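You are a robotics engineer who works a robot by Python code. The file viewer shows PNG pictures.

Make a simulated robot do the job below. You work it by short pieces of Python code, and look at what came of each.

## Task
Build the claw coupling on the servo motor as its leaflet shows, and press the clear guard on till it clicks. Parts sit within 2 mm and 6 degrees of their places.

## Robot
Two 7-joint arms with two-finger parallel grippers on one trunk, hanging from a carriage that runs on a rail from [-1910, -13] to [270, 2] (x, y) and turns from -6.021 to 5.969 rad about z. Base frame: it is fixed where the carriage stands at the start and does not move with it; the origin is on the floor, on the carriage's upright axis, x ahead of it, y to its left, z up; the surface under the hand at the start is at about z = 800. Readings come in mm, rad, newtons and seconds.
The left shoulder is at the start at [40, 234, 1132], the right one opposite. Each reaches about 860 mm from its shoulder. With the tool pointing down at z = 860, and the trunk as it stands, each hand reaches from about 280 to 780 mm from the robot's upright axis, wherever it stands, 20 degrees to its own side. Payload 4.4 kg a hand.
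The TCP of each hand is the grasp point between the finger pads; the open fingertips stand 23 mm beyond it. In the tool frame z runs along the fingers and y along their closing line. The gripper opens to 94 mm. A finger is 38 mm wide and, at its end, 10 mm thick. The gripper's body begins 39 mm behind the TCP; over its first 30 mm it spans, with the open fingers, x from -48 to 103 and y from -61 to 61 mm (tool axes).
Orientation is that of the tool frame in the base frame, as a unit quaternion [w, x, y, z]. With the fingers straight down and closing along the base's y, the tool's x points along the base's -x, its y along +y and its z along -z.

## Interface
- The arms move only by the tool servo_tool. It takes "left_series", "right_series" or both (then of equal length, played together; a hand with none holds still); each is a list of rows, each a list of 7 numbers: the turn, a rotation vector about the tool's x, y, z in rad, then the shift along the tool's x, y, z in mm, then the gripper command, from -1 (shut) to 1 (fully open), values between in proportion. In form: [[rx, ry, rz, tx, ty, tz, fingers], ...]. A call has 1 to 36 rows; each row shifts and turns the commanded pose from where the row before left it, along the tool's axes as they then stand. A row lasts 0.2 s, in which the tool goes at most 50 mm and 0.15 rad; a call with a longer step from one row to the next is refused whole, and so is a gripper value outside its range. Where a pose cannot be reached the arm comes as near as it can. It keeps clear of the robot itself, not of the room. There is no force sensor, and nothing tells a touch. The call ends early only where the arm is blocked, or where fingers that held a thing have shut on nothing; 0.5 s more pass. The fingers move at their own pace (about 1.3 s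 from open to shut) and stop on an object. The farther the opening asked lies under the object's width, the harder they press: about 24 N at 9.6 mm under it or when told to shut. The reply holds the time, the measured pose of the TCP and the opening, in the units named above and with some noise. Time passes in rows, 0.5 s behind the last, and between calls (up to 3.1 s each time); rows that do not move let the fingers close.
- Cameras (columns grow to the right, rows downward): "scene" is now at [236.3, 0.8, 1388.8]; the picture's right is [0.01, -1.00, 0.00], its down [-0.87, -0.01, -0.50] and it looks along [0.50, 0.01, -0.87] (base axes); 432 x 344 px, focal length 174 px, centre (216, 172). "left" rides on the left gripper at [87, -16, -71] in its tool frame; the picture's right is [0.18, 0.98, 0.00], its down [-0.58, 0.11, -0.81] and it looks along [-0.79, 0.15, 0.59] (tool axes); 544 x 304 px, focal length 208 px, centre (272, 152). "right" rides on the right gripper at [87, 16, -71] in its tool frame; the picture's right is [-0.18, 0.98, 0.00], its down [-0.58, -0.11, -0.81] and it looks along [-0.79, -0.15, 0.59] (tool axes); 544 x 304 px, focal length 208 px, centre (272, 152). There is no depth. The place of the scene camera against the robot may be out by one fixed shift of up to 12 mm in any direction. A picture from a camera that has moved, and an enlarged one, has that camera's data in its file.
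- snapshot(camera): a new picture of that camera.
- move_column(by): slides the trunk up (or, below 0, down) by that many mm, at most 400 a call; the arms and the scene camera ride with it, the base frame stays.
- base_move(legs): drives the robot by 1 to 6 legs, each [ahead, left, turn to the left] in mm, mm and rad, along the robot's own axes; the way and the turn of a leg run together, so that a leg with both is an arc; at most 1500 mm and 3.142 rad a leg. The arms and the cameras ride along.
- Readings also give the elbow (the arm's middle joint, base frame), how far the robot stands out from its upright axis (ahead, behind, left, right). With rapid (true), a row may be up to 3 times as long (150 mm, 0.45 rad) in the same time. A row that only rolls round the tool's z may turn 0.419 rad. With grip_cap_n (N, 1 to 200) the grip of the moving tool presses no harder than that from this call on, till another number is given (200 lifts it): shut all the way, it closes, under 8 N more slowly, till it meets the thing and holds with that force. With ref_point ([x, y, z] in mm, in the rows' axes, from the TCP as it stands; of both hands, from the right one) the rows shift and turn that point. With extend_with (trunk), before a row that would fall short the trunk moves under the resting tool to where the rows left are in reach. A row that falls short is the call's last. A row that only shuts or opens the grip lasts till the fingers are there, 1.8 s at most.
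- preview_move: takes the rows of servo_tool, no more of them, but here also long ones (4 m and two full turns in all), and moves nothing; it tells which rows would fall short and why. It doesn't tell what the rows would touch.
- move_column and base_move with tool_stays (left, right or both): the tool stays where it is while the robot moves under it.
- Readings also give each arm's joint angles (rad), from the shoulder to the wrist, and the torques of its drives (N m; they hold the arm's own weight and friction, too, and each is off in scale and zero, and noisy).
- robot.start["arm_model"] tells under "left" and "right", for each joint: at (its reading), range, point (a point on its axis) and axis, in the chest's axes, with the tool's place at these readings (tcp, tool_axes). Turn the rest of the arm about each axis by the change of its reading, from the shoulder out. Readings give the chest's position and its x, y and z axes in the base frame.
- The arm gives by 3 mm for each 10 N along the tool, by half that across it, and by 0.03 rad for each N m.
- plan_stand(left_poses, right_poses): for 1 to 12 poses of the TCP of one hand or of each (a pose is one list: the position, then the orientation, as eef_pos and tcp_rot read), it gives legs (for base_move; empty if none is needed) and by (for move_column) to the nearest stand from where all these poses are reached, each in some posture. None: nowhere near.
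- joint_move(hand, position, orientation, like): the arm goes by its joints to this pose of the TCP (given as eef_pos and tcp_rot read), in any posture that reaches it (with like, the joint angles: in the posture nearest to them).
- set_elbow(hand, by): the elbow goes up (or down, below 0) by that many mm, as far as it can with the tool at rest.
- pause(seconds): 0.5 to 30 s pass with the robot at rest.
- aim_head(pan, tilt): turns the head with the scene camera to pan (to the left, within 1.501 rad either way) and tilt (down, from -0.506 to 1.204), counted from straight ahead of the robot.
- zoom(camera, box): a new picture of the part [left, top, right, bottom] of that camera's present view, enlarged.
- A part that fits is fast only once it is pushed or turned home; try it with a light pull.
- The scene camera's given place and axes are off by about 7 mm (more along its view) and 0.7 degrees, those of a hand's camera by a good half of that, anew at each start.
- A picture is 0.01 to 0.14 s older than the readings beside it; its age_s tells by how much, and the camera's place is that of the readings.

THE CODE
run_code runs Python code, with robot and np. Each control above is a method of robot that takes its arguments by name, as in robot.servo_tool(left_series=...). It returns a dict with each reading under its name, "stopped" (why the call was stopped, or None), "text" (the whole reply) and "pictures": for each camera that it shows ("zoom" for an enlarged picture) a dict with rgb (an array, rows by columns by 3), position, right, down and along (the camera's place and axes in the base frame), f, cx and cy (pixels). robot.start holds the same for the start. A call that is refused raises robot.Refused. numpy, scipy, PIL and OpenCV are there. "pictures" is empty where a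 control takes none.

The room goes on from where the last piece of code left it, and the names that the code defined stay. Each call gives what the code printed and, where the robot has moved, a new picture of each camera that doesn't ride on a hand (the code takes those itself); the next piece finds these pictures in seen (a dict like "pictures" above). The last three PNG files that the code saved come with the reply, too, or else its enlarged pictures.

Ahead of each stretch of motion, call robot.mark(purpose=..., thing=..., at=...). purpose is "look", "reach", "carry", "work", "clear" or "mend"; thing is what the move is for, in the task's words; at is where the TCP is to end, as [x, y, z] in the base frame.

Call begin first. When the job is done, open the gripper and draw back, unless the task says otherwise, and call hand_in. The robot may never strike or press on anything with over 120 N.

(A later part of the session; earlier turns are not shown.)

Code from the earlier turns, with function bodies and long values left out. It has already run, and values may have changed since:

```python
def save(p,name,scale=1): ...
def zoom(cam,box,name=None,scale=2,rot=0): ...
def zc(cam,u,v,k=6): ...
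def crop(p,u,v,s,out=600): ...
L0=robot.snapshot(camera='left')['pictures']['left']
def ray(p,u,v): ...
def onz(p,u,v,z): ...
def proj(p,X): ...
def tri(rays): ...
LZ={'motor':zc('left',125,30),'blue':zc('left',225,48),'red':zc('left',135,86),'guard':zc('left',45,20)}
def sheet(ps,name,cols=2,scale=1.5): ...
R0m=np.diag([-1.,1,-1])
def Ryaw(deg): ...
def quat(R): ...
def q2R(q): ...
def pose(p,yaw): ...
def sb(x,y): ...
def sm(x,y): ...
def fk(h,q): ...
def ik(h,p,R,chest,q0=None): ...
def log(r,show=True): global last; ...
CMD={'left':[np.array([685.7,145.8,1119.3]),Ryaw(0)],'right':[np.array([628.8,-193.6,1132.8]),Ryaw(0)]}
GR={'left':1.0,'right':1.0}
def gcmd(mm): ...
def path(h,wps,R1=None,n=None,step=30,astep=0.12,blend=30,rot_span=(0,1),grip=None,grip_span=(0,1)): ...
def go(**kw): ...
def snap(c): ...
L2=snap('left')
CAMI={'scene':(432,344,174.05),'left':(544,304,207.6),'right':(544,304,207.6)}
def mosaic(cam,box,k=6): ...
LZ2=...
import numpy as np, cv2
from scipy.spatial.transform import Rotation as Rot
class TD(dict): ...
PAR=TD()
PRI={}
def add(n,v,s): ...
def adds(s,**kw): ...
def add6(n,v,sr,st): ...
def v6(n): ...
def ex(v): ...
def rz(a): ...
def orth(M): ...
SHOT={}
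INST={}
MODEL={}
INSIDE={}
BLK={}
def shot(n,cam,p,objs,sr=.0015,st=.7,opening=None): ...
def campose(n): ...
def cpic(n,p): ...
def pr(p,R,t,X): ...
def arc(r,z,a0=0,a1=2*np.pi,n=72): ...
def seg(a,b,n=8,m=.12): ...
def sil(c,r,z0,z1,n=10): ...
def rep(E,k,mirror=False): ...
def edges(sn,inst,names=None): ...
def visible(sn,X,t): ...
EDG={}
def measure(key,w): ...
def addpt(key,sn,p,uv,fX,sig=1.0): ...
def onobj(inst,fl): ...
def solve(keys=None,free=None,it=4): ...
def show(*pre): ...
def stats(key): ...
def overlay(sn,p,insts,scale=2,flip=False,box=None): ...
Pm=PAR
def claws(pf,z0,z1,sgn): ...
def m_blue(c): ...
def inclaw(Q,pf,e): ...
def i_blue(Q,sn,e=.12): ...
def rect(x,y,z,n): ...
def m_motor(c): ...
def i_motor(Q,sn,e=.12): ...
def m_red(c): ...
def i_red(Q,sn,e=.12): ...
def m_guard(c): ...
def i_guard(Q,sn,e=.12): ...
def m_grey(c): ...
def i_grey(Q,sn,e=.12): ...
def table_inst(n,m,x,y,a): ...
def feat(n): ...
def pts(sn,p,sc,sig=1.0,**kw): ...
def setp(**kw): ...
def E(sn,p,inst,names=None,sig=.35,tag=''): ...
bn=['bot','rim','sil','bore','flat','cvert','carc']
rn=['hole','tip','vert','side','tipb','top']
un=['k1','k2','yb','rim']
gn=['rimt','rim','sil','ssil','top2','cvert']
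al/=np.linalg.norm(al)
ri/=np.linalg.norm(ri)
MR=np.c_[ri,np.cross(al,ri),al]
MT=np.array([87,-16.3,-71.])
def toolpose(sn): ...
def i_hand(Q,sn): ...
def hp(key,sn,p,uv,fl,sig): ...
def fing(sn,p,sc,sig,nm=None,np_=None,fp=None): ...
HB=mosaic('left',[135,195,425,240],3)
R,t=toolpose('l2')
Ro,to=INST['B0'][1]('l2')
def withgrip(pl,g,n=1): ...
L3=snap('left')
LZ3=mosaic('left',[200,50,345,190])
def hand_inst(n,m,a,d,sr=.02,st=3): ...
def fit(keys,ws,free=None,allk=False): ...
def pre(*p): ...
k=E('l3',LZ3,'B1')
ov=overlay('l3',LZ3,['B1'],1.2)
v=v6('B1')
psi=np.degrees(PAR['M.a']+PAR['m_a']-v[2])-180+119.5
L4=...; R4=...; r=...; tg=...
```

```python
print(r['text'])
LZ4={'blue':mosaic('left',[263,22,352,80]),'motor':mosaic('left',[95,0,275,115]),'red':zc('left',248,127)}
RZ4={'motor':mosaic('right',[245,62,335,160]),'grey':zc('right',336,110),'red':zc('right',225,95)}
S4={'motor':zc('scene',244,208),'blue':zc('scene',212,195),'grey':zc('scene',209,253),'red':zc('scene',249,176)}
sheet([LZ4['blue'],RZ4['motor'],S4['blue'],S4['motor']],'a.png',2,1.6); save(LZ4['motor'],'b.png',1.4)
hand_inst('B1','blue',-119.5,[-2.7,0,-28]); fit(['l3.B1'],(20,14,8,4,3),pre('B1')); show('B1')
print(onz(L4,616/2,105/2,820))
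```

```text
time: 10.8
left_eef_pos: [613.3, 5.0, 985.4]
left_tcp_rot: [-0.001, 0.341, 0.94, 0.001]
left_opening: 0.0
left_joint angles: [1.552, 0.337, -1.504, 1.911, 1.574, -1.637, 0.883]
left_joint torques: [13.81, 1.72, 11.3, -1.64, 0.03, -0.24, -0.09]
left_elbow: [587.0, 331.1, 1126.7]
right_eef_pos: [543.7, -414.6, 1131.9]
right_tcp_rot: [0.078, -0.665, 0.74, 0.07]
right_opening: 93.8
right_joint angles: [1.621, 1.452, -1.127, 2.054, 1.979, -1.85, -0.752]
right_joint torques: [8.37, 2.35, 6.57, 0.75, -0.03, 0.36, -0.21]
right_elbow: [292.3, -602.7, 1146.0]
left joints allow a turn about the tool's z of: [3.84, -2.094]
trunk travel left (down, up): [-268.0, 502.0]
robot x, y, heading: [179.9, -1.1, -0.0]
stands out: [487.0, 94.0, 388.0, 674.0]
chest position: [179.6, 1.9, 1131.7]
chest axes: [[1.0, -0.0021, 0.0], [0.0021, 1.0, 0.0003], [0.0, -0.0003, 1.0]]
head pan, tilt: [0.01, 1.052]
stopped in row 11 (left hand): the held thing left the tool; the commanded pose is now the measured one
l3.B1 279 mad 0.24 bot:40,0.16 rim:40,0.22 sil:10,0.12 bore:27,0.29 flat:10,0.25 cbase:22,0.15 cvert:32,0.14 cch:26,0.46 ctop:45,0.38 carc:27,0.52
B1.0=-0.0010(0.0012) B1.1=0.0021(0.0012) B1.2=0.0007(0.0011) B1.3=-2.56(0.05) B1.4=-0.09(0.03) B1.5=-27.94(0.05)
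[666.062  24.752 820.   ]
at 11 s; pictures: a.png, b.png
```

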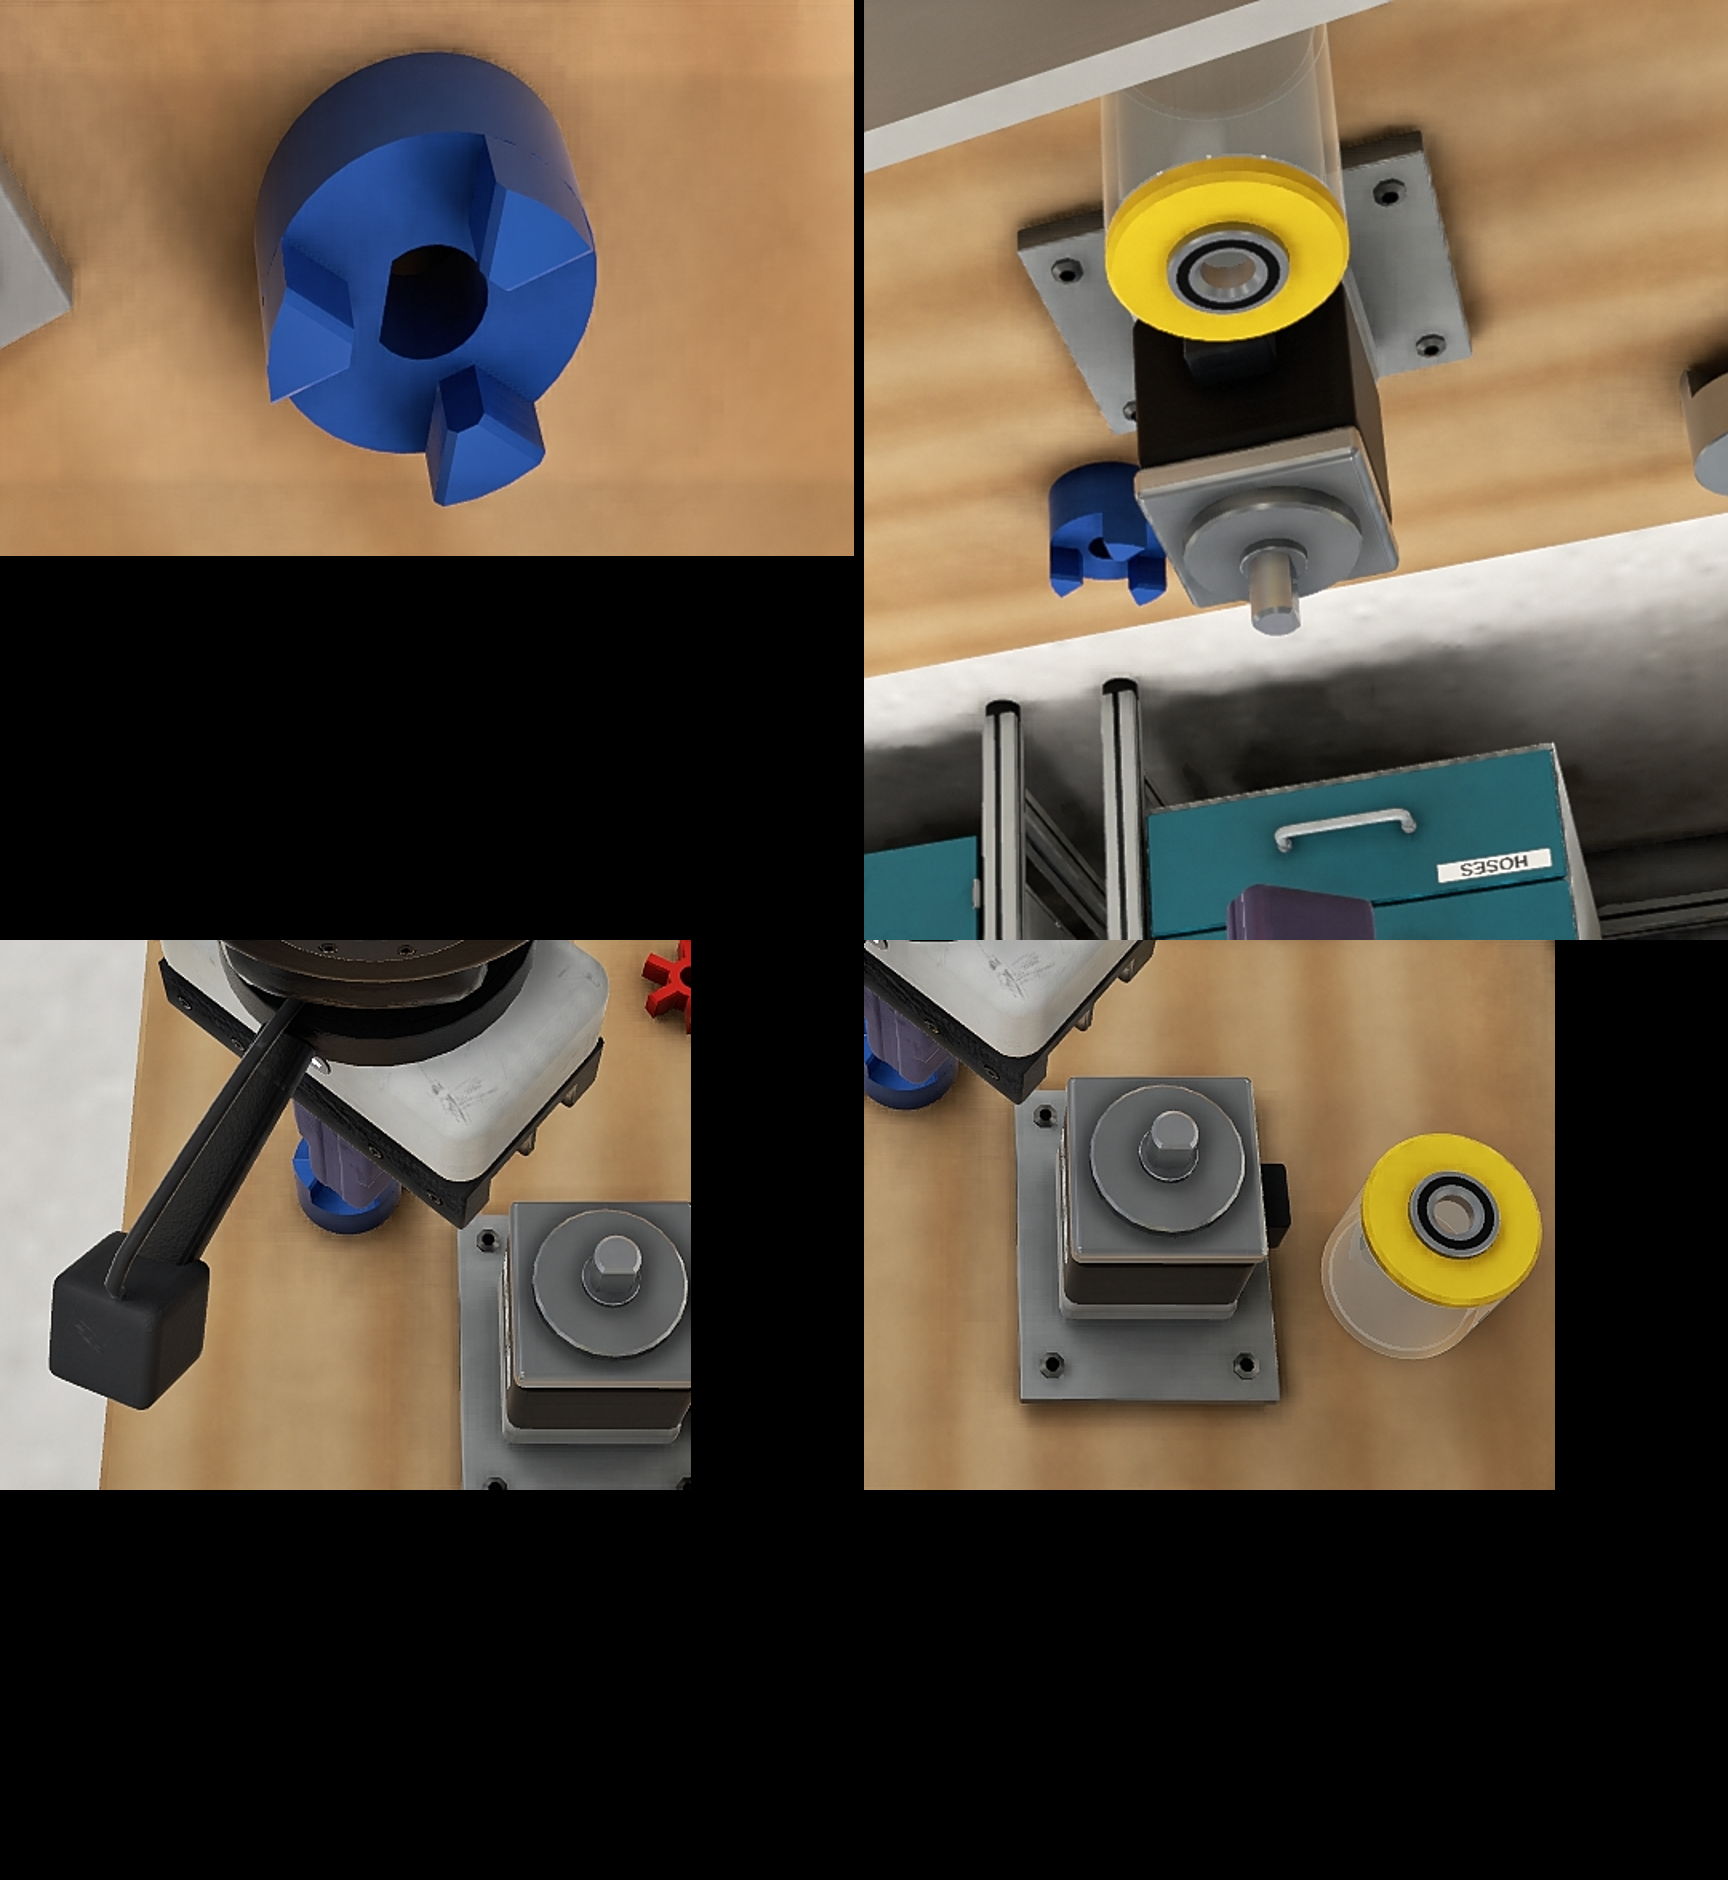

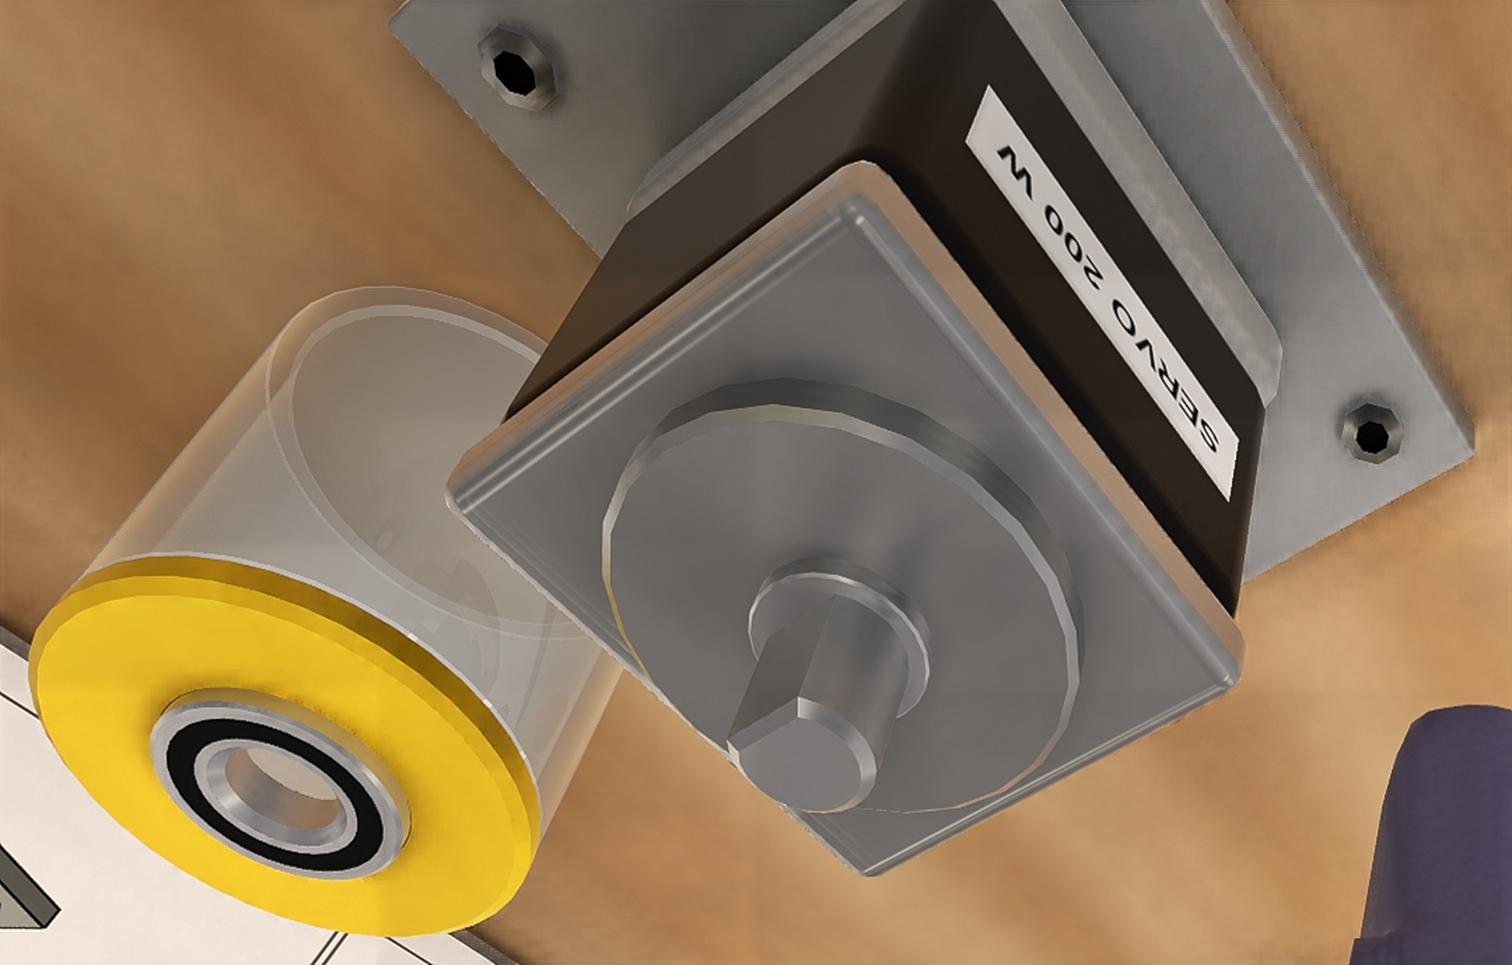

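```python
adds(2,m_lx=22,m_ly=29.2,m_l0=40,m_l1=55,m_fb=76,m_fy=30); add('m_cc',.5,.3); setp(m_fz=85.2,m_bR=25,m_bc=1.05)
_m_motor=m_motor
def poly(r,z,k=24,n=4):
    return np.vstack([seg([r*np.cos(2*np.pi*i/k),r*np.sin(2*np.pi*i/k),z],[r*np.cos(2*np.pi*(i+1)/k),r*np.sin(2*np.pi*(i+1)/k),z],n,.15) for i in range(k)])
def m_motor2(c):
    d=_m_motor(c)
    def lab():
        x,y,a,b=[Pm[k] for k in ('m_lx','m_ly','m_l0','m_l1')]
        return np.vstack([seg([-x,y,a],[x,y,a],16),seg([-x,y,b],[x,y,b],16),seg([x,y,a],[x,y,b],8),seg([-x,y,a],[-x,y,b],8)])
    d['label']=lab; d['fb']=lambda:rect(Pm['m_fy'],Pm['m_fy'],Pm['m_fb'],16)
    d['col']=lambda:arc(Pm['m_cR']-Pm['m_cc'],Pm['m_cz'],n=48); d['col2']=lambda:arc(Pm['m_cR'],Pm['m_cz']-Pm['m_cc'],n=48)
    return d
def i_motor(Q,sn,e=.12):
    r=np.hypot(Q[:,0],Q[:,1]); z=Q[:,2]; x=abs(Q[:,0]); y=abs(Q[:,1]); w=np.maximum(x,y)
    k=np.clip(z-Pm['m_z']+Pm['m_c'],0,9)+e
    return ((x<Pm['m_px']-e)&(y<Pm['m_py']-e)&(z<Pm['m_pz']-e))|((w<30.5)&(z<22))|((w<Pm['m_ly']-e)&(z<Pm['m_fz']-e))|((w<Pm['m_fy']-e)&(z>Pm['m_fb'])&(z<Pm['m_fz']-e))|((x<15)&(Q[:,1]<0)&(y<45)&(z>25)&(z<62))|((r<Pm['m_bR']-e-np.clip(z-Pm['m_bz']+Pm['m_bc'],0,9))&(z<Pm['m_bz']-e))|((r<Pm['m_cR']-e-np.clip(z-Pm['m_cz']+Pm['m_cc'],0,9))&(z<Pm['m_cz']-e))|((r<Pm['m_r']-k)&(-Q[:,0]<Pm['m_d']-k)&(z<Pm['m_z']-e))
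MODEL['motor']=m_motor2; INSIDE['motor']=i_motor
table_inst('B2','blue',666,25,-118)
T4=['M','B2','R0','U0','G0','H']
shot('l4','left',L4,T4,opening=0); shot('r4','right',R4,T4); shot('s4','scene',S4['motor'],T4); SHOT['r4']['hand']=SHOT['s4']['hand']='l4'
pts('l4',LZ4['motor'],1.4,2,s_nl=(514,72),s_fl=(1372,438),shaft=(797,760),guard=(275,795)); pts('l4',LZ4['blue'],1.6,2,blue=(428,302))
pts('r4',RZ4['motor'],1.6,1,s_fr=(1067-864,273),s_nr=(1390-864,196),s_nl=(1431-864,348),shaft=(1276-864,621),guard=(1228-864,274))
pts('s4',S4['motor'],1.6,1,s_fl=(1045-864,1115-940),s_nl=(1052-864,1364-940),s_nr=(1247-864,1364-940),guard=(1454-864,1213-940))
solve(it=3)
p=cpic('l4',LZ4['blue']); a=onz(p,391/1.6,262/1.6,819.6);b=onz(p,380/1.6,340/1.6,819.6); print(np.degrees(np.arctan2(*(b-a)[1::-1]))-90)
PAR['B2.a']=np.arctan2(*(b-a)[1::-1])-np.pi/2
p=cpic('l4',LZ4['motor']); p0=cpic('l0',LZ['motor']); Ro,to=INST['M'][1]('l4')
for u,v in [((989,84),(558,50)),((965,144),(525,88)),((1230,502),(612,364)),((1239,440),(638,328))]:
    X,e=tri([ray(p,u[0]/1.4,u[1]/1.4),ray(p0,v[0]/1.5,v[1]/1.5)]); o,d=ray(p,u[0]/1.4,u[1]/1.4); o=Ro.T@(o-to); d=Ro.T@d; print(Ro.T@(X-to),e,o+d*(29.2-o[1])/d[1])
o,d=ray(p,1050/1.4,378/1.4); o=Ro.T@(o-to); d=Ro.T@d; print(o+d*(30-o[1])/d[1])
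overlay('l4',LZ4['motor'],['M','U0'],1.4).save('a.png')
```

```text
-116.54630568448314
[-55.322  86.05  129.482] [12.32, 12.32] [-16.714  29.2   -45.72 ]
[-53.833  83.864 135.173] [12.27, 12.27] [-16.776  29.2   -23.224]
[-44.688 104.934 180.715] [12.61, 12.61] [ 52.093  29.2   -25.473]
[-44.58  104.916 173.271] [12.5, 12.5] [ 52.027  29.2   -46.671]
[ 8.215 30.     5.563]
at 11 s; pictures: a.png
```

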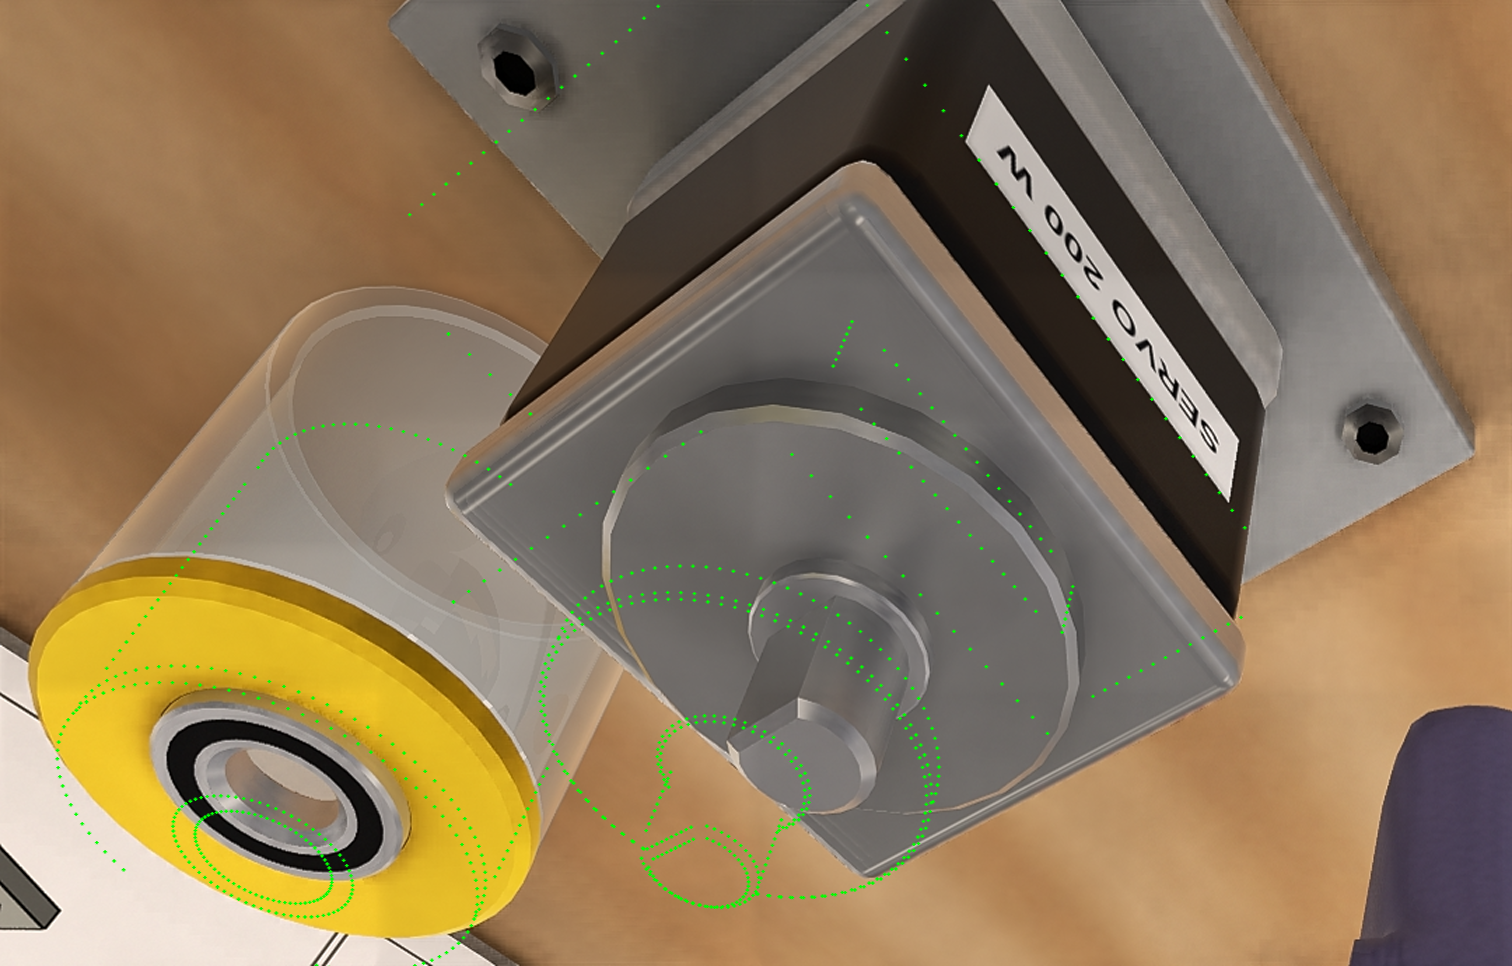

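```python
del BLK['pt.l4.s_nl']; pts('l4',LZ4['motor'],1.4,2,s_nr=(514,72))
solve([k for k in BLK if k.startswith('pt')],it=4); solve(it=10)
p=cpic('l4',LZ4['motor']); p0=cpic('l0',LZ['motor']); Ro,to=INST['M'][1]('l4'); LL=[]
for u,v in [((989,84),(558,50)),((965,144),(525,88)),((1230,502),(612,364)),((1239,440),(638,328))]:
    X,e=tri([ray(p,u[0]/1.4,u[1]/1.4),ray(p0,v[0]/1.5,v[1]/1.5)]); o,d=ray(p,u[0]/1.4,u[1]/1.4); o=Ro.T@(o-to); d=Ro.T@d; print(Ro.T@(X-to),e,o+d*(29.2-o[1])/d[1])
o,d=ray(p,1050/1.4,378/1.4); o=Ro.T@(o-to); d=Ro.T@d; print(o+d*(30-o[1])/d[1])
overlay('l4',LZ4['motor'],['M','U0'],1.4).save('a.png'); show('tz','M.','B2','m_','b_','left','l4')
```

```text
[-56.891  70.291 120.147] [4.86, 4.86] [-28.223  29.2    -1.448]
[-55.943  69.171 128.816] [4.89, 4.89] [-27.936  29.2    18.003]
[-40.503  86.82  164.189] [6.1, 6.1] [40.161 29.2   -1.693]
[-39.717  86.221 154.082] [5.93, 5.93] [ 39.66  29.2  -21.12]
[-3.823 30.    37.526]
tz=800.77(1.00)
M.x=599.94(0.51) M.y=-71.73(0.39) M.a=-0.0037(0.0019)
B2.x=666.00(0.00) B2.y=25.00(0.00) B2.a=-2.03(0.00)
m_px=55.48(0.10) m_py=44.04(0.08) m_pz=6.16(0.19) m_sx=45.62(0.13) m_sy=33.98(0.12) m_sz=6.38(0.26) m_fw=30.00(0.00) m_fz=84.15(0.35) m_bR=25.06(0.09) m_bz=89.59(0.25) m_cR=9.27(0.31) m_cz=92.73(0.31) m_r=7.03(0.05) m_z=111.30(0.28) m_d=5.13(0.07) m_c=1.12(0.04) m_bc=1.06(0.09) m_a=0.00(0.02) m_lx=22.00(2.00) m_ly=29.20(2.00) m_l0=40.00(2.00) m_l1=55.00(2.00) m_fb=76.00(2.00) m_fy=30.00(2.00) m_cc=0.50(0.30)
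b_R=21.58(0.06) b_h=21.15(0.09) b_H=34.04(0.13) b_r=7.75(0.04) b_d=5.56(0.05) b_xi=8.76(2.56) b_yi=1.31(1.47) b_c=1.13(0.04) b_cz=1.44(0.08) b_a=0.3711(0.0010)
left.0=-0.0123(0.0013) left.1=0.0323(0.0016) left.2=-0.0193(0.0010) left.3=-5.92(0.26) left.4=2.74(0.57) left.5=-17.80(0.93)
l4.0=-0.0096(0.0013) l4.1=0.0112(0.0013) l4.2=0.0632(0.0012) l4.3=-14.35(0.48) l4.4=15.14(0.54) l4.5=14.97(0.51)
at 11 s; pictures: a.png
```

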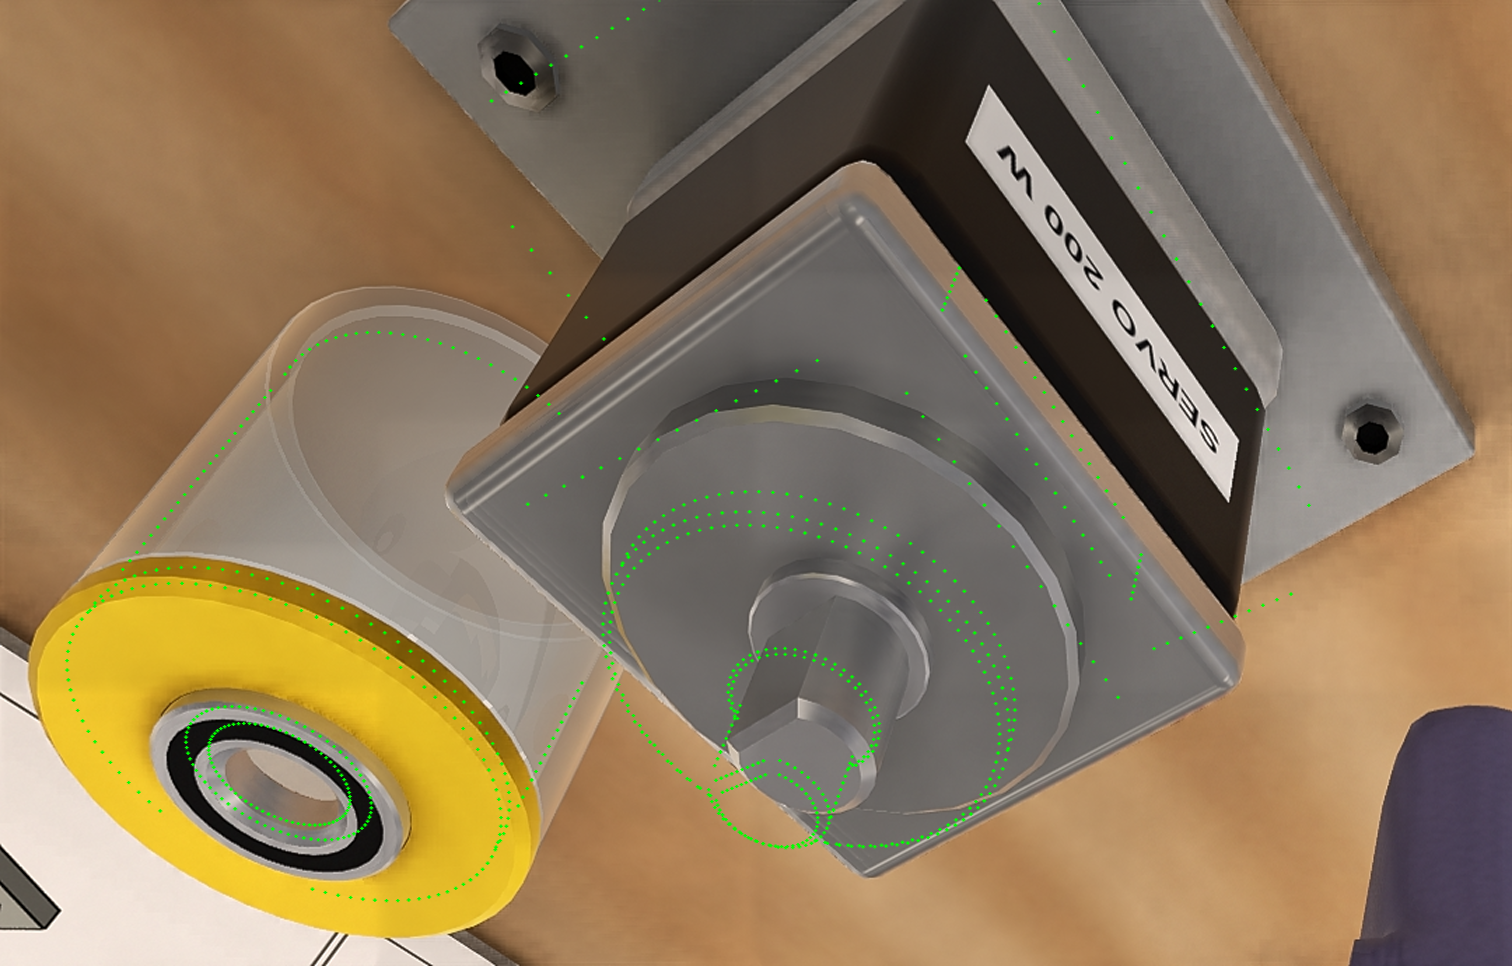

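```python
addpt('pt.l4.blue','l4',LZ4['blue'],np.array((428,302))/1.6,onobj('B2',lambda:[0,0,Pm['b_h']]),3)
solve([k for k in BLK if k.startswith('pt')],it=4); solve(it=10)
p=cpic('l4',LZ4['motor']); p0=cpic('l0',LZ['motor']); Ro,to=INST['M'][1]('l4'); LL=[]
for u,v in [((989,84),(558,50)),((965,144),(525,88)),((1230,502),(612,364)),((1239,440),(638,328))]:
    X,e=tri([ray(p,u[0]/1.4,u[1]/1.4),ray(p0,v[0]/1.5,v[1]/1.5)]); o,d=ray(p,u[0]/1.4,u[1]/1.4); o=Ro.T@(o-to); d=Ro.T@d; print(Ro.T@(X-to),e,o+d*(29.2-o[1])/d[1])
o,d=ray(p,1050/1.4,378/1.4); o=Ro.T@(o-to); d=Ro.T@d; print(o+d*(30-o[1])/d[1])
overlay('l4',LZ4['motor'],['M','U0'],1.4).save('a.png'); show('tz','M.','B2','m_','b_','left','l4')
```

```text
[-21.832  29.515  43.461] [0.07, 0.07] [-21.629  29.2    42.465]
[-21.571  29.256  57.329] [0.01, 0.01] [-21.553  29.2    57.227]
[22.879 29.401 56.673] [0.07, 0.07] [23.177 29.2   56.025]
[21.223 30.923 46.681] [0.05, 0.05] [23.036 29.2   42.16 ]
[-5.325 30.    76.779]
tz=799.72(0.96)
M.x=600.89(0.49) M.y=-64.76(0.38) M.a=0.0066(0.0018)
B2.x=670.62(0.87) B2.y=20.94(0.72) B2.a=-2.06(1.00)
m_px=56.01(0.10) m_py=44.02(0.08) m_pz=6.65(0.12) m_sx=45.14(0.12) m_sy=33.16(0.12) m_sz=9.37(0.22) m_fw=30.00(0.00) m_fz=84.05(0.31) m_bR=24.49(0.07) m_bz=90.33(0.20) m_cR=9.49(0.30) m_cz=94.05(0.22) m_r=7.01(0.02) m_z=112.41(0.24) m_d=5.11(0.05) m_c=1.17(0.03) m_bc=0.55(0.06) m_a=-0.00(0.02) m_lx=22.00(2.00) m_ly=29.20(2.00) m_l0=40.00(2.00) m_l1=55.00(2.00) m_fb=76.00(2.00) m_fy=30.00(2.00) m_cc=0.50(0.30)
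b_R=19.98(0.04) b_h=19.54(0.06) b_H=31.55(0.07) b_r=7.14(0.02) b_d=5.14(0.03) b_xi=9.16(2.60) b_yi=1.81(1.49) b_c=1.03(0.03) b_cz=1.36(0.07) b_a=0.3704(0.0008)
left.0=-0.0073(0.0011) left.1=-0.0025(0.0015) left.2=-0.0005(0.0010) left.3=-1.13(0.22) left.4=-0.26(0.56) left.5=3.01(0.90)
l4.0=0.0003(0.0013) l4.1=-0.0006(0.0013) l4.2=0.0009(0.0013) l4.3=0.90(0.46) l4.4=0.35(0.53) l4.5=0.40(0.52)
at 11 s; pictures: a.png
```

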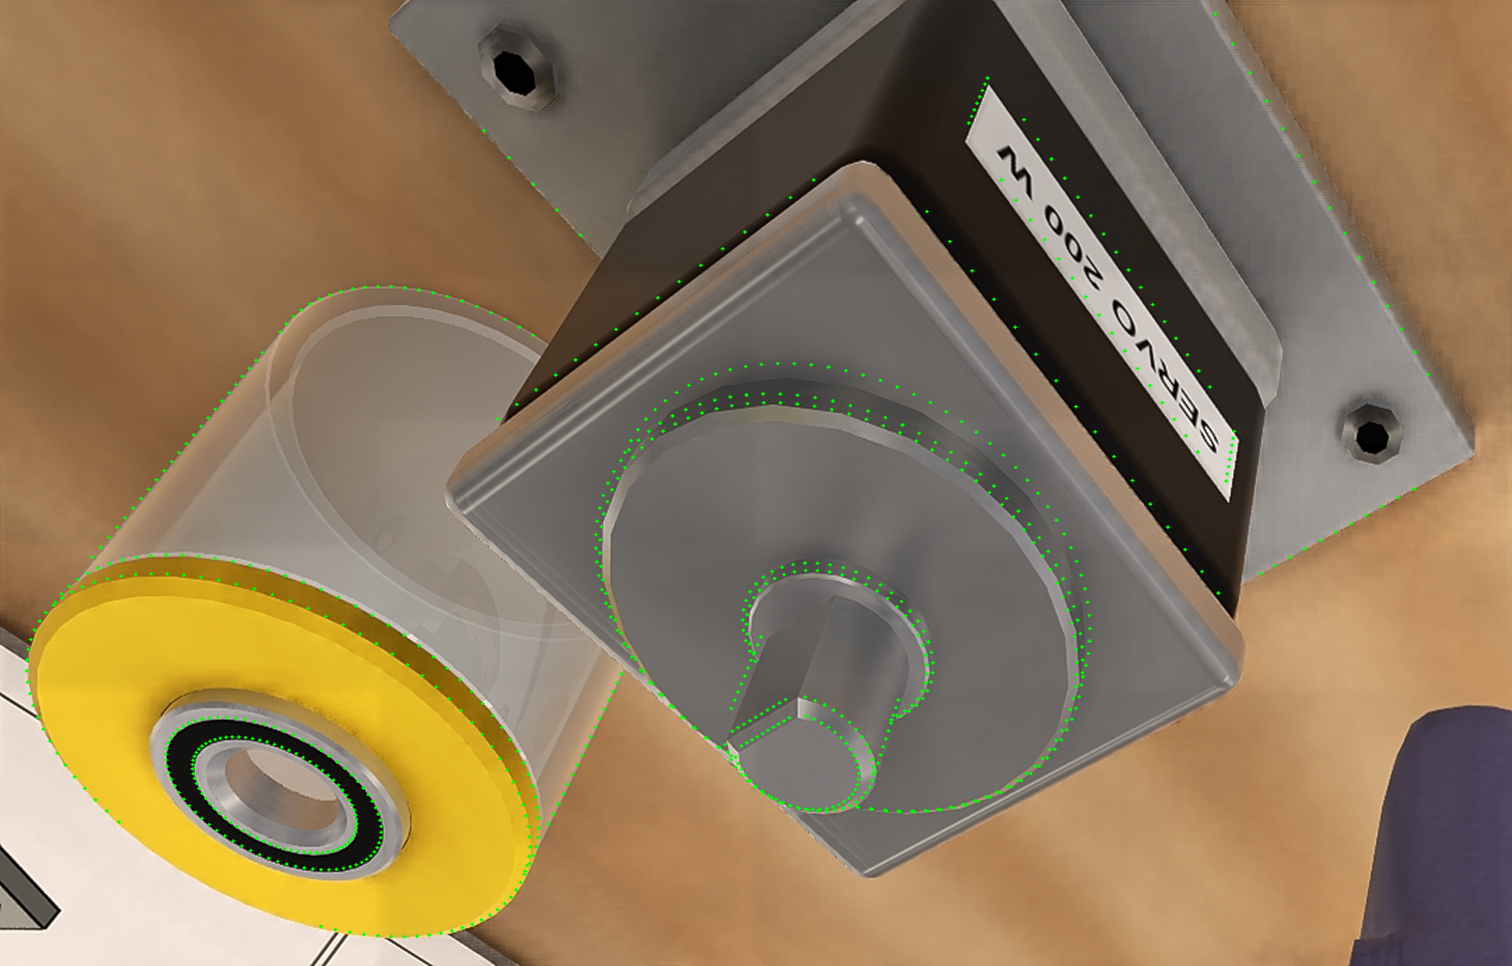

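```python
add('m_bm',24,1); add('m_bmz',90.2,1)
def m_motor3(c):
    d=m_motor2(c)
    d['boss']=lambda:poly(Pm['m_bR']-Pm['m_bc'],Pm['m_bz']); d['boss2']=lambda:poly(Pm['m_bR'],Pm['m_bz']-Pm['m_bc']); d['boss0']=lambda:poly(Pm['m_bR'],Pm['m_fz']); d['bossm']=lambda:poly(Pm['m_bm'],Pm['m_bmz'])
    return d
MODEL['motor']=m_motor3
setp(m_bR=24.6,m_bc=1.0,m_fz=85.5,m_bz=90.5,m_cR=9.2,m_lx=22.3,m_ly=29.3,m_l0=43,m_l1=57,m_fb=76.8)
for k in ('s0.M','s1.M','r2.M'): sn,p,o,n,s=EDG[k]; EDG[k]=(sn,p,o,['plate','bossm','top','ssil','fb'],s)
PAR['B2.a']=np.radians(-118)
p=cpic('l4',LZ4['blue']); a=onz(p,391/1.6,262/1.6,819.6);b=onz(p,380/1.6,340/1.6,819.6); PAR['B2.a']=np.arctan2(*(b-a)[1::-1])-np.pi/2
fit([E('l4',LZ4['blue'],'B2')],(8,5,3),pre('B2'))
mc=['plate','boss','boss2','boss0','col','col2','top','top2','ssil','label','fb']; mf=['plate','bossm','top','ssil','fb']
E('l4',LZ4['motor'],'M',mc);E('l0',LZ['motor'],'M',mc);E('l4',LZ4['motor'],'U0');E('r4',RZ4['motor'],'M',mf);E('r4',RZ4['motor'],'U0',un);E('r4',RZ4['motor'],'B2',bn);E('r4',RZ4['grey'],'G0',gn);E('s4',S4['motor'],'M',mf);E('s4',S4['motor'],'U0',un);E('s4',S4['red'],'R0',rn);E('s4',S4['grey'],'G0',['rimt','top2']);E('l4',LZ4['red'],'R0',rn)
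def fitall(ws):
    for w in ws:
        for k in EDG: measure(k,w*(1.5 if k[0]=='l' and k[1]!='0' else 1))
        solve(it=2)
fitall((3,2,2))
for k in EDG:
    if k[1]=='4' or k.endswith('M'): stats(k)
show('tz','M.','B2','m_','b_','left','l4'); print(np.degrees(PAR['B2.a']), toolpose('l4')[1])
overlay('l4',LZ4['motor'],['M','U0'],1.4).save('a.png');overlay('l4',LZ4['blue'],['B2'],2).save('b.png')
```

```text
l4.B2 347 mad 0.18 bot:49,0.31 rim:56,0.10 sil:20,0.50 bore:31,0.14 flat:10,0.06 cbase:31,0.09 cvert:40,0.12 cch:32,0.15 ctop:48,0.25 carc:30,0.18
s0.M 258 mad 0.21 plate:65,0.26 top:46,0.27 ssil:20,0.24 fb:32,0.25 bossm:95,0.10
s1.M 256 mad 0.17 plate:63,0.33 top:45,0.20 ssil:20,0.26 fb:32,0.28 bossm:96,0.07
r2.M 235 mad 0.17 plate:61,0.23 top:45,0.18 ssil:11,0.35 fb:31,0.12 bossm:87,0.13
l0.M 484 mad 0.12 plate:26,0.18 boss:86,0.13 boss2:83,0.34 boss0:38,0.08 col:34,0.08 top:40,0.16 top2:46,0.08 ssil:17,0.23 label:48,0.08 fb:32,0.14 col2:34,0.09
r0.M 51 mad 0.24 plate:51,0.24
l2.M 15 mad 0.35 plate:15,0.35
l4.B2 347 mad 0.12 bot:49,0.16 rim:56,0.10 sil:20,0.43 bore:31,0.16 flat:10,0.06 cbase:31,0.08 cvert:40,0.12 cch:32,0.07 ctop:48,0.12 carc:30,0.15
l4.M 479 mad 0.13 plate:30,0.15 boss:87,0.14 boss2:70,0.29 boss0:37,0.06 col:34,0.07 top:44,0.15 top2:46,0.21 ssil:17,2.60 label:48,0.09 fb:32,0.15 col2:34,0.09
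l4.U0 336 mad 0.17 k1:72,0.16 k2:72,0.14 rim:83,0.18 yb:47,0.38 bot:22,0.40 sil:40,0.18
r4.M 228 mad 0.21 plate:61,0.31 top:41,0.20 ssil:14,0.38 fb:32,0.08 bossm:80,0.15
r4.U0 278 mad 0.19 k1:72,0.19 k2:72,0.19 rim:86,0.19 yb:48,0.19
r4.B2 165 mad 0.15 bot:38,0.10 rim:34,0.13 sil:10,0.36 bore:21,0.20 cvert:32,0.16 carc:30,0.16
r4.G0 220 mad 0.17 rimt:90,0.17 rim:27,0.07 sil:20,0.63 ssil:32,0.21 top2:27,0.17 cvert:24,0.09
s4.M 256 mad 0.16 plate:63,0.25 top:45,0.34 ssil:20,0.33 fb:32,0.26 bossm:96,0.06
s4.U0 286 mad 0.08 k1:72,0.06 k2:72,0.08 rim:95,0.08 yb:47,0.30
s4.R0 278 mad 0.22 hole:36,0.12 tip:24,0.76 tipb:12,0.18 vert:63,0.12 side:72,0.39 top:71,0.13
s4.G0 136 mad 0.17 rimt:100,0.18 top2:36,0.14
l4.R0 157 mad 0.32 hole:26,0.33 tip:12,1.39 tipb:4,0.17 vert:37,0.23 side:40,0.24 top:38,0.40
tz=799.57(0.93)
M.x=600.95(0.46) M.y=-64.88(0.35) M.a=0.0078(0.0016)
B2.x=670.92(0.53) B2.y=20.66(0.38) B2.a=-2.1120(0.0018)
m_px=56.03(0.09) m_py=44.02(0.07) m_pz=6.91(0.08) m_sx=45.12(0.12) m_sy=33.17(0.12) m_sz=9.46(0.18) m_fw=30.00(0.00) m_fz=85.62(0.17) m_bR=24.09(0.04) m_bz=90.55(0.16) m_cR=9.01(0.02) m_cz=94.34(0.17) m_r=7.00(0.02) m_z=112.67(0.19) m_d=5.10(0.03) m_c=1.19(0.02) m_bc=0.03(0.02) m_a=-0.00(0.01) m_lx=22.14(0.05) m_ly=29.89(0.07) m_l0=44.33(0.16) m_l1=58.64(0.17) m_fb=77.41(0.16) m_fy=29.90(0.06) m_cc=0.00(0.02) m_bm=24.12(0.04) m_bmz=90.64(0.16)
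b_R=20.00(0.03) b_h=19.56(0.05) b_H=31.56(0.07) b_r=7.14(0.02) b_d=5.15(0.03) b_xi=9.21(2.60) b_yi=1.82(1.49) b_c=1.04(0.02) b_cz=1.34(0.06) b_a=0.3705(0.0007)
left.0=-0.0077(0.0009) left.1=-0.0021(0.0014) left.2=-0.0004(0.0009) left.3=-1.20(0.21) left.4=-0.31(0.55) left.5=2.91(0.85)
l4.0=0.0002(0.0008) l4.1=-0.0023(0.0008) l4.2=0.0006(0.0008) l4.3=0.46(0.37) l4.4=0.17(0.45) l4.5=0.16(0.40)
-121.0114316327043 [614.639   6.169 983.942]
at 11 s; pictures: a.png, b.png
```

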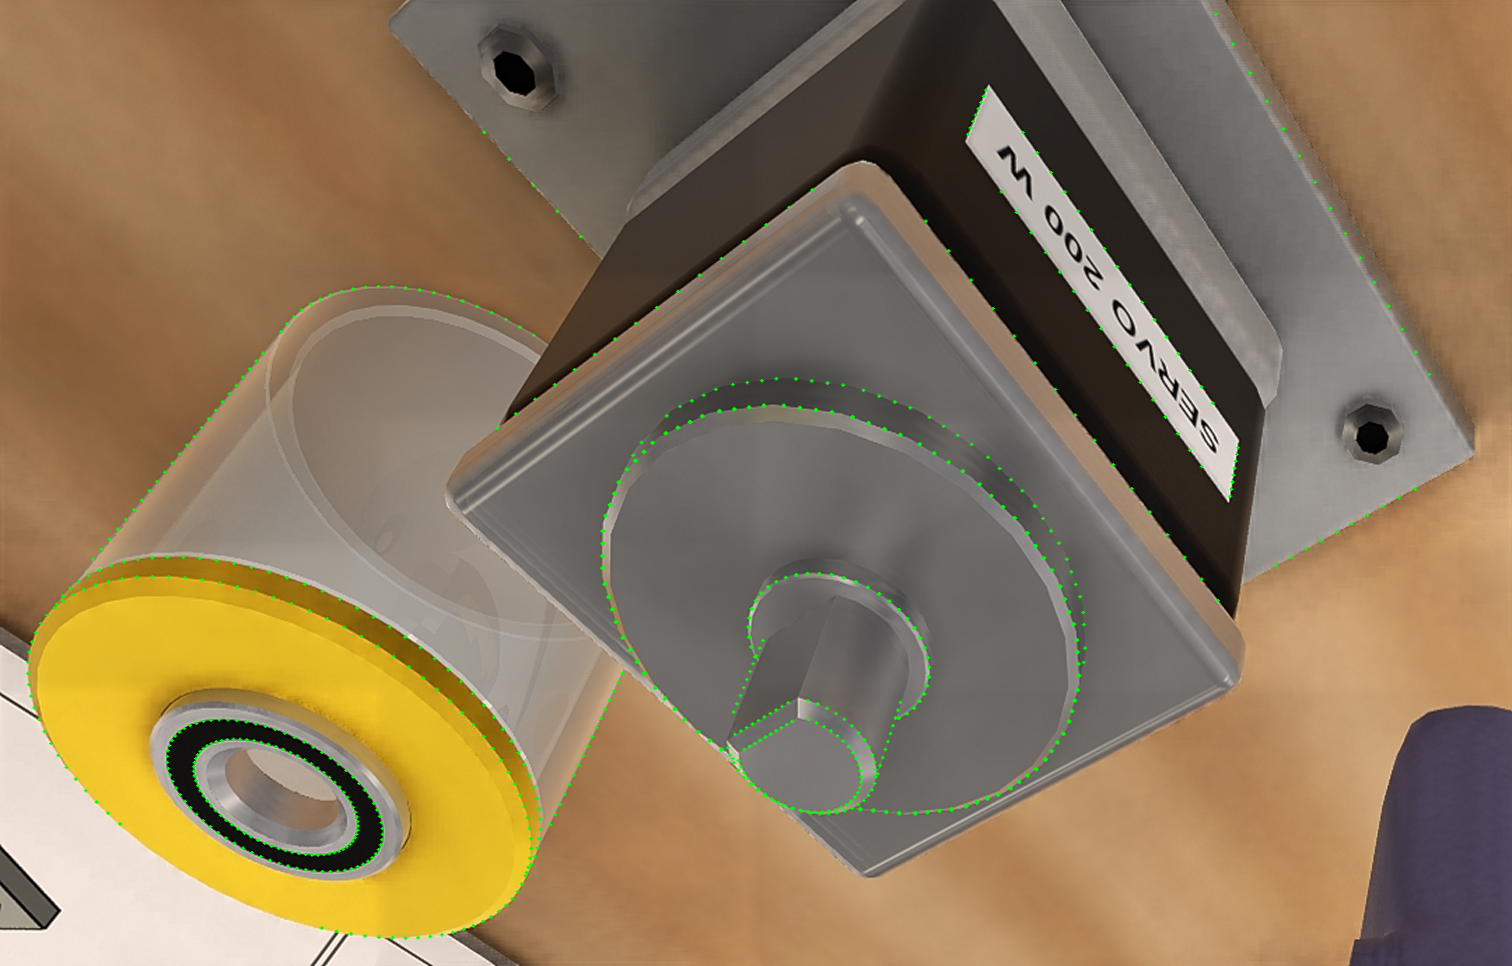

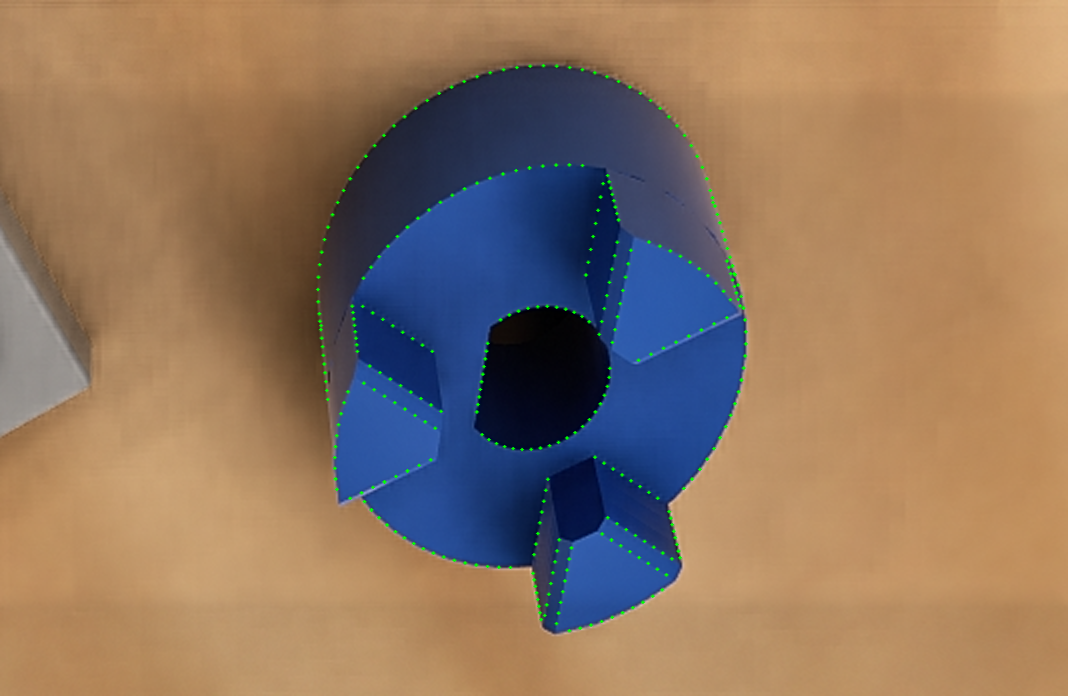

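```python
PAR['m_bz']+=1-PAR['m_bc']; PAR['m_bc']=1; PRI['m_bc']=(1,0); PAR['m_cz']+=.3; PAR['m_cc']=.3; PRI['m_cc']=(.3,0)
mc=['plate','boss2','boss0','col2','top','top2','label','fb']; E('l4',LZ4['motor'],'M',mc);E('l0',LZ['motor'],'M',mc); fitall((2,))
R,t=toolpose('l4'); CMD['left']=[t,R]; GR['left']=-1
tg=np.array([PAR['B2.x'],PAR['B2.y'],PAR['tz']+27])
robot.mark(purpose='mend',thing='blue hub',at=list(map(float,tg)))
r=go(left=path('left',[tg+[0,0,125],tg+[0,0,14]],Ryaw(0),n=12,blend=45,rot_span=(0,.55),grip=gcmd(62)))
def grab(n,objs,boxes,k=6):
    p=snap('left'); shot(n,'left',p,objs,opening=last['left_opening']); PIC[n]=dict(full=p,**{a:mosaic('left',b,k) for a,b in boxes.items()}); return PIC[n]
PIC={}
def box_of(sn,inst,m=6,names=None):
    R,t,X,T,lab=edges(sn,inst,names); W,H,f=CAMI[SHOT[sn]['cam']]; uv=pr(dict(f=f,cx=W/2,cy=H/2),R,t,X)
    return [int(max(uv[:,0].min()-m,0)),int(max(uv[:,1].min()-m,0)),int(min(uv[:,0].max()+m,W)),int(min(uv[:,1].max()+m,H))]
def grab(n,cam,objs,want,k=6,hand=None):
    p=snap(cam); shot(n,cam,p,objs,opening=last['left_opening'])
    if hand: SHOT[n]['hand']=hand
    PIC[n]={'full':p}
    for grp in want:
        grp=[grp] if isinstance(grp,str) else grp
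        b=np.array([box_of(n,o) for o in grp]); q=mosaic(cam,[b[:,0].min(),b[:,1].min(),b[:,2].max(),b[:,3].max()],k)
        for o in grp: PIC[n][o]=q
    return PIC[n]
def rel(sn,inst):
    R,t=toolpose(sn); Ro,to=INST[inst][1](sn); print('tool',t,'cmd',CMD['left'][0],'rot vs cmd',Rot.from_matrix(R@CMD['left'][1].T).as_rotvec(),inst,'- tool',to-t); return to-t
q=grab('l5','left',T4,['B2'])
fit([E('l5',q['B2'],'B2')],(20,14,8,4,3),pre('l5')); d=rel('l5','B2')
overlay('l5',q['B2'],['B2'],1.2).save('a.png'); save(q['full'],'b.png',2)
```

```text
t 13.8 stopped None trunk [-268.0, 502.0] chest [179.6, 1.5, 1131.2]
left cmd [670.899  20.684 840.565] read [668.9, 16.7, 842.4] fk [669.068  18.602 843.605] rot err [0.002 0.004 0.002] fk rot [0.002 0.004 0.003] open 62.1
  q [1.34, 0.332, -1.628, 1.679, 1.342, -1.468, 1.368] tau [14.84, 1.96, 11.51, 0.22, 0.19, -0.39, -0.03] elbow [577.5, 326.6, 1044.4]
l5.B2 336 mad 0.17 bot:46,0.15 rim:49,0.12 sil:20,0.18 bore:33,0.20 flat:10,0.15 cbase:29,0.26 cvert:40,0.23 cch:32,0.07 ctop:47,0.07 carc:30,0.36
tool [670.205  18.747 840.044] cmd [670.899  20.684 840.565] rot vs cmd [0.003 0.004 0.001] B2 - tool [  0.695   1.937 -40.479]
at 14 s; pictures: scene, a.png, b.png
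```

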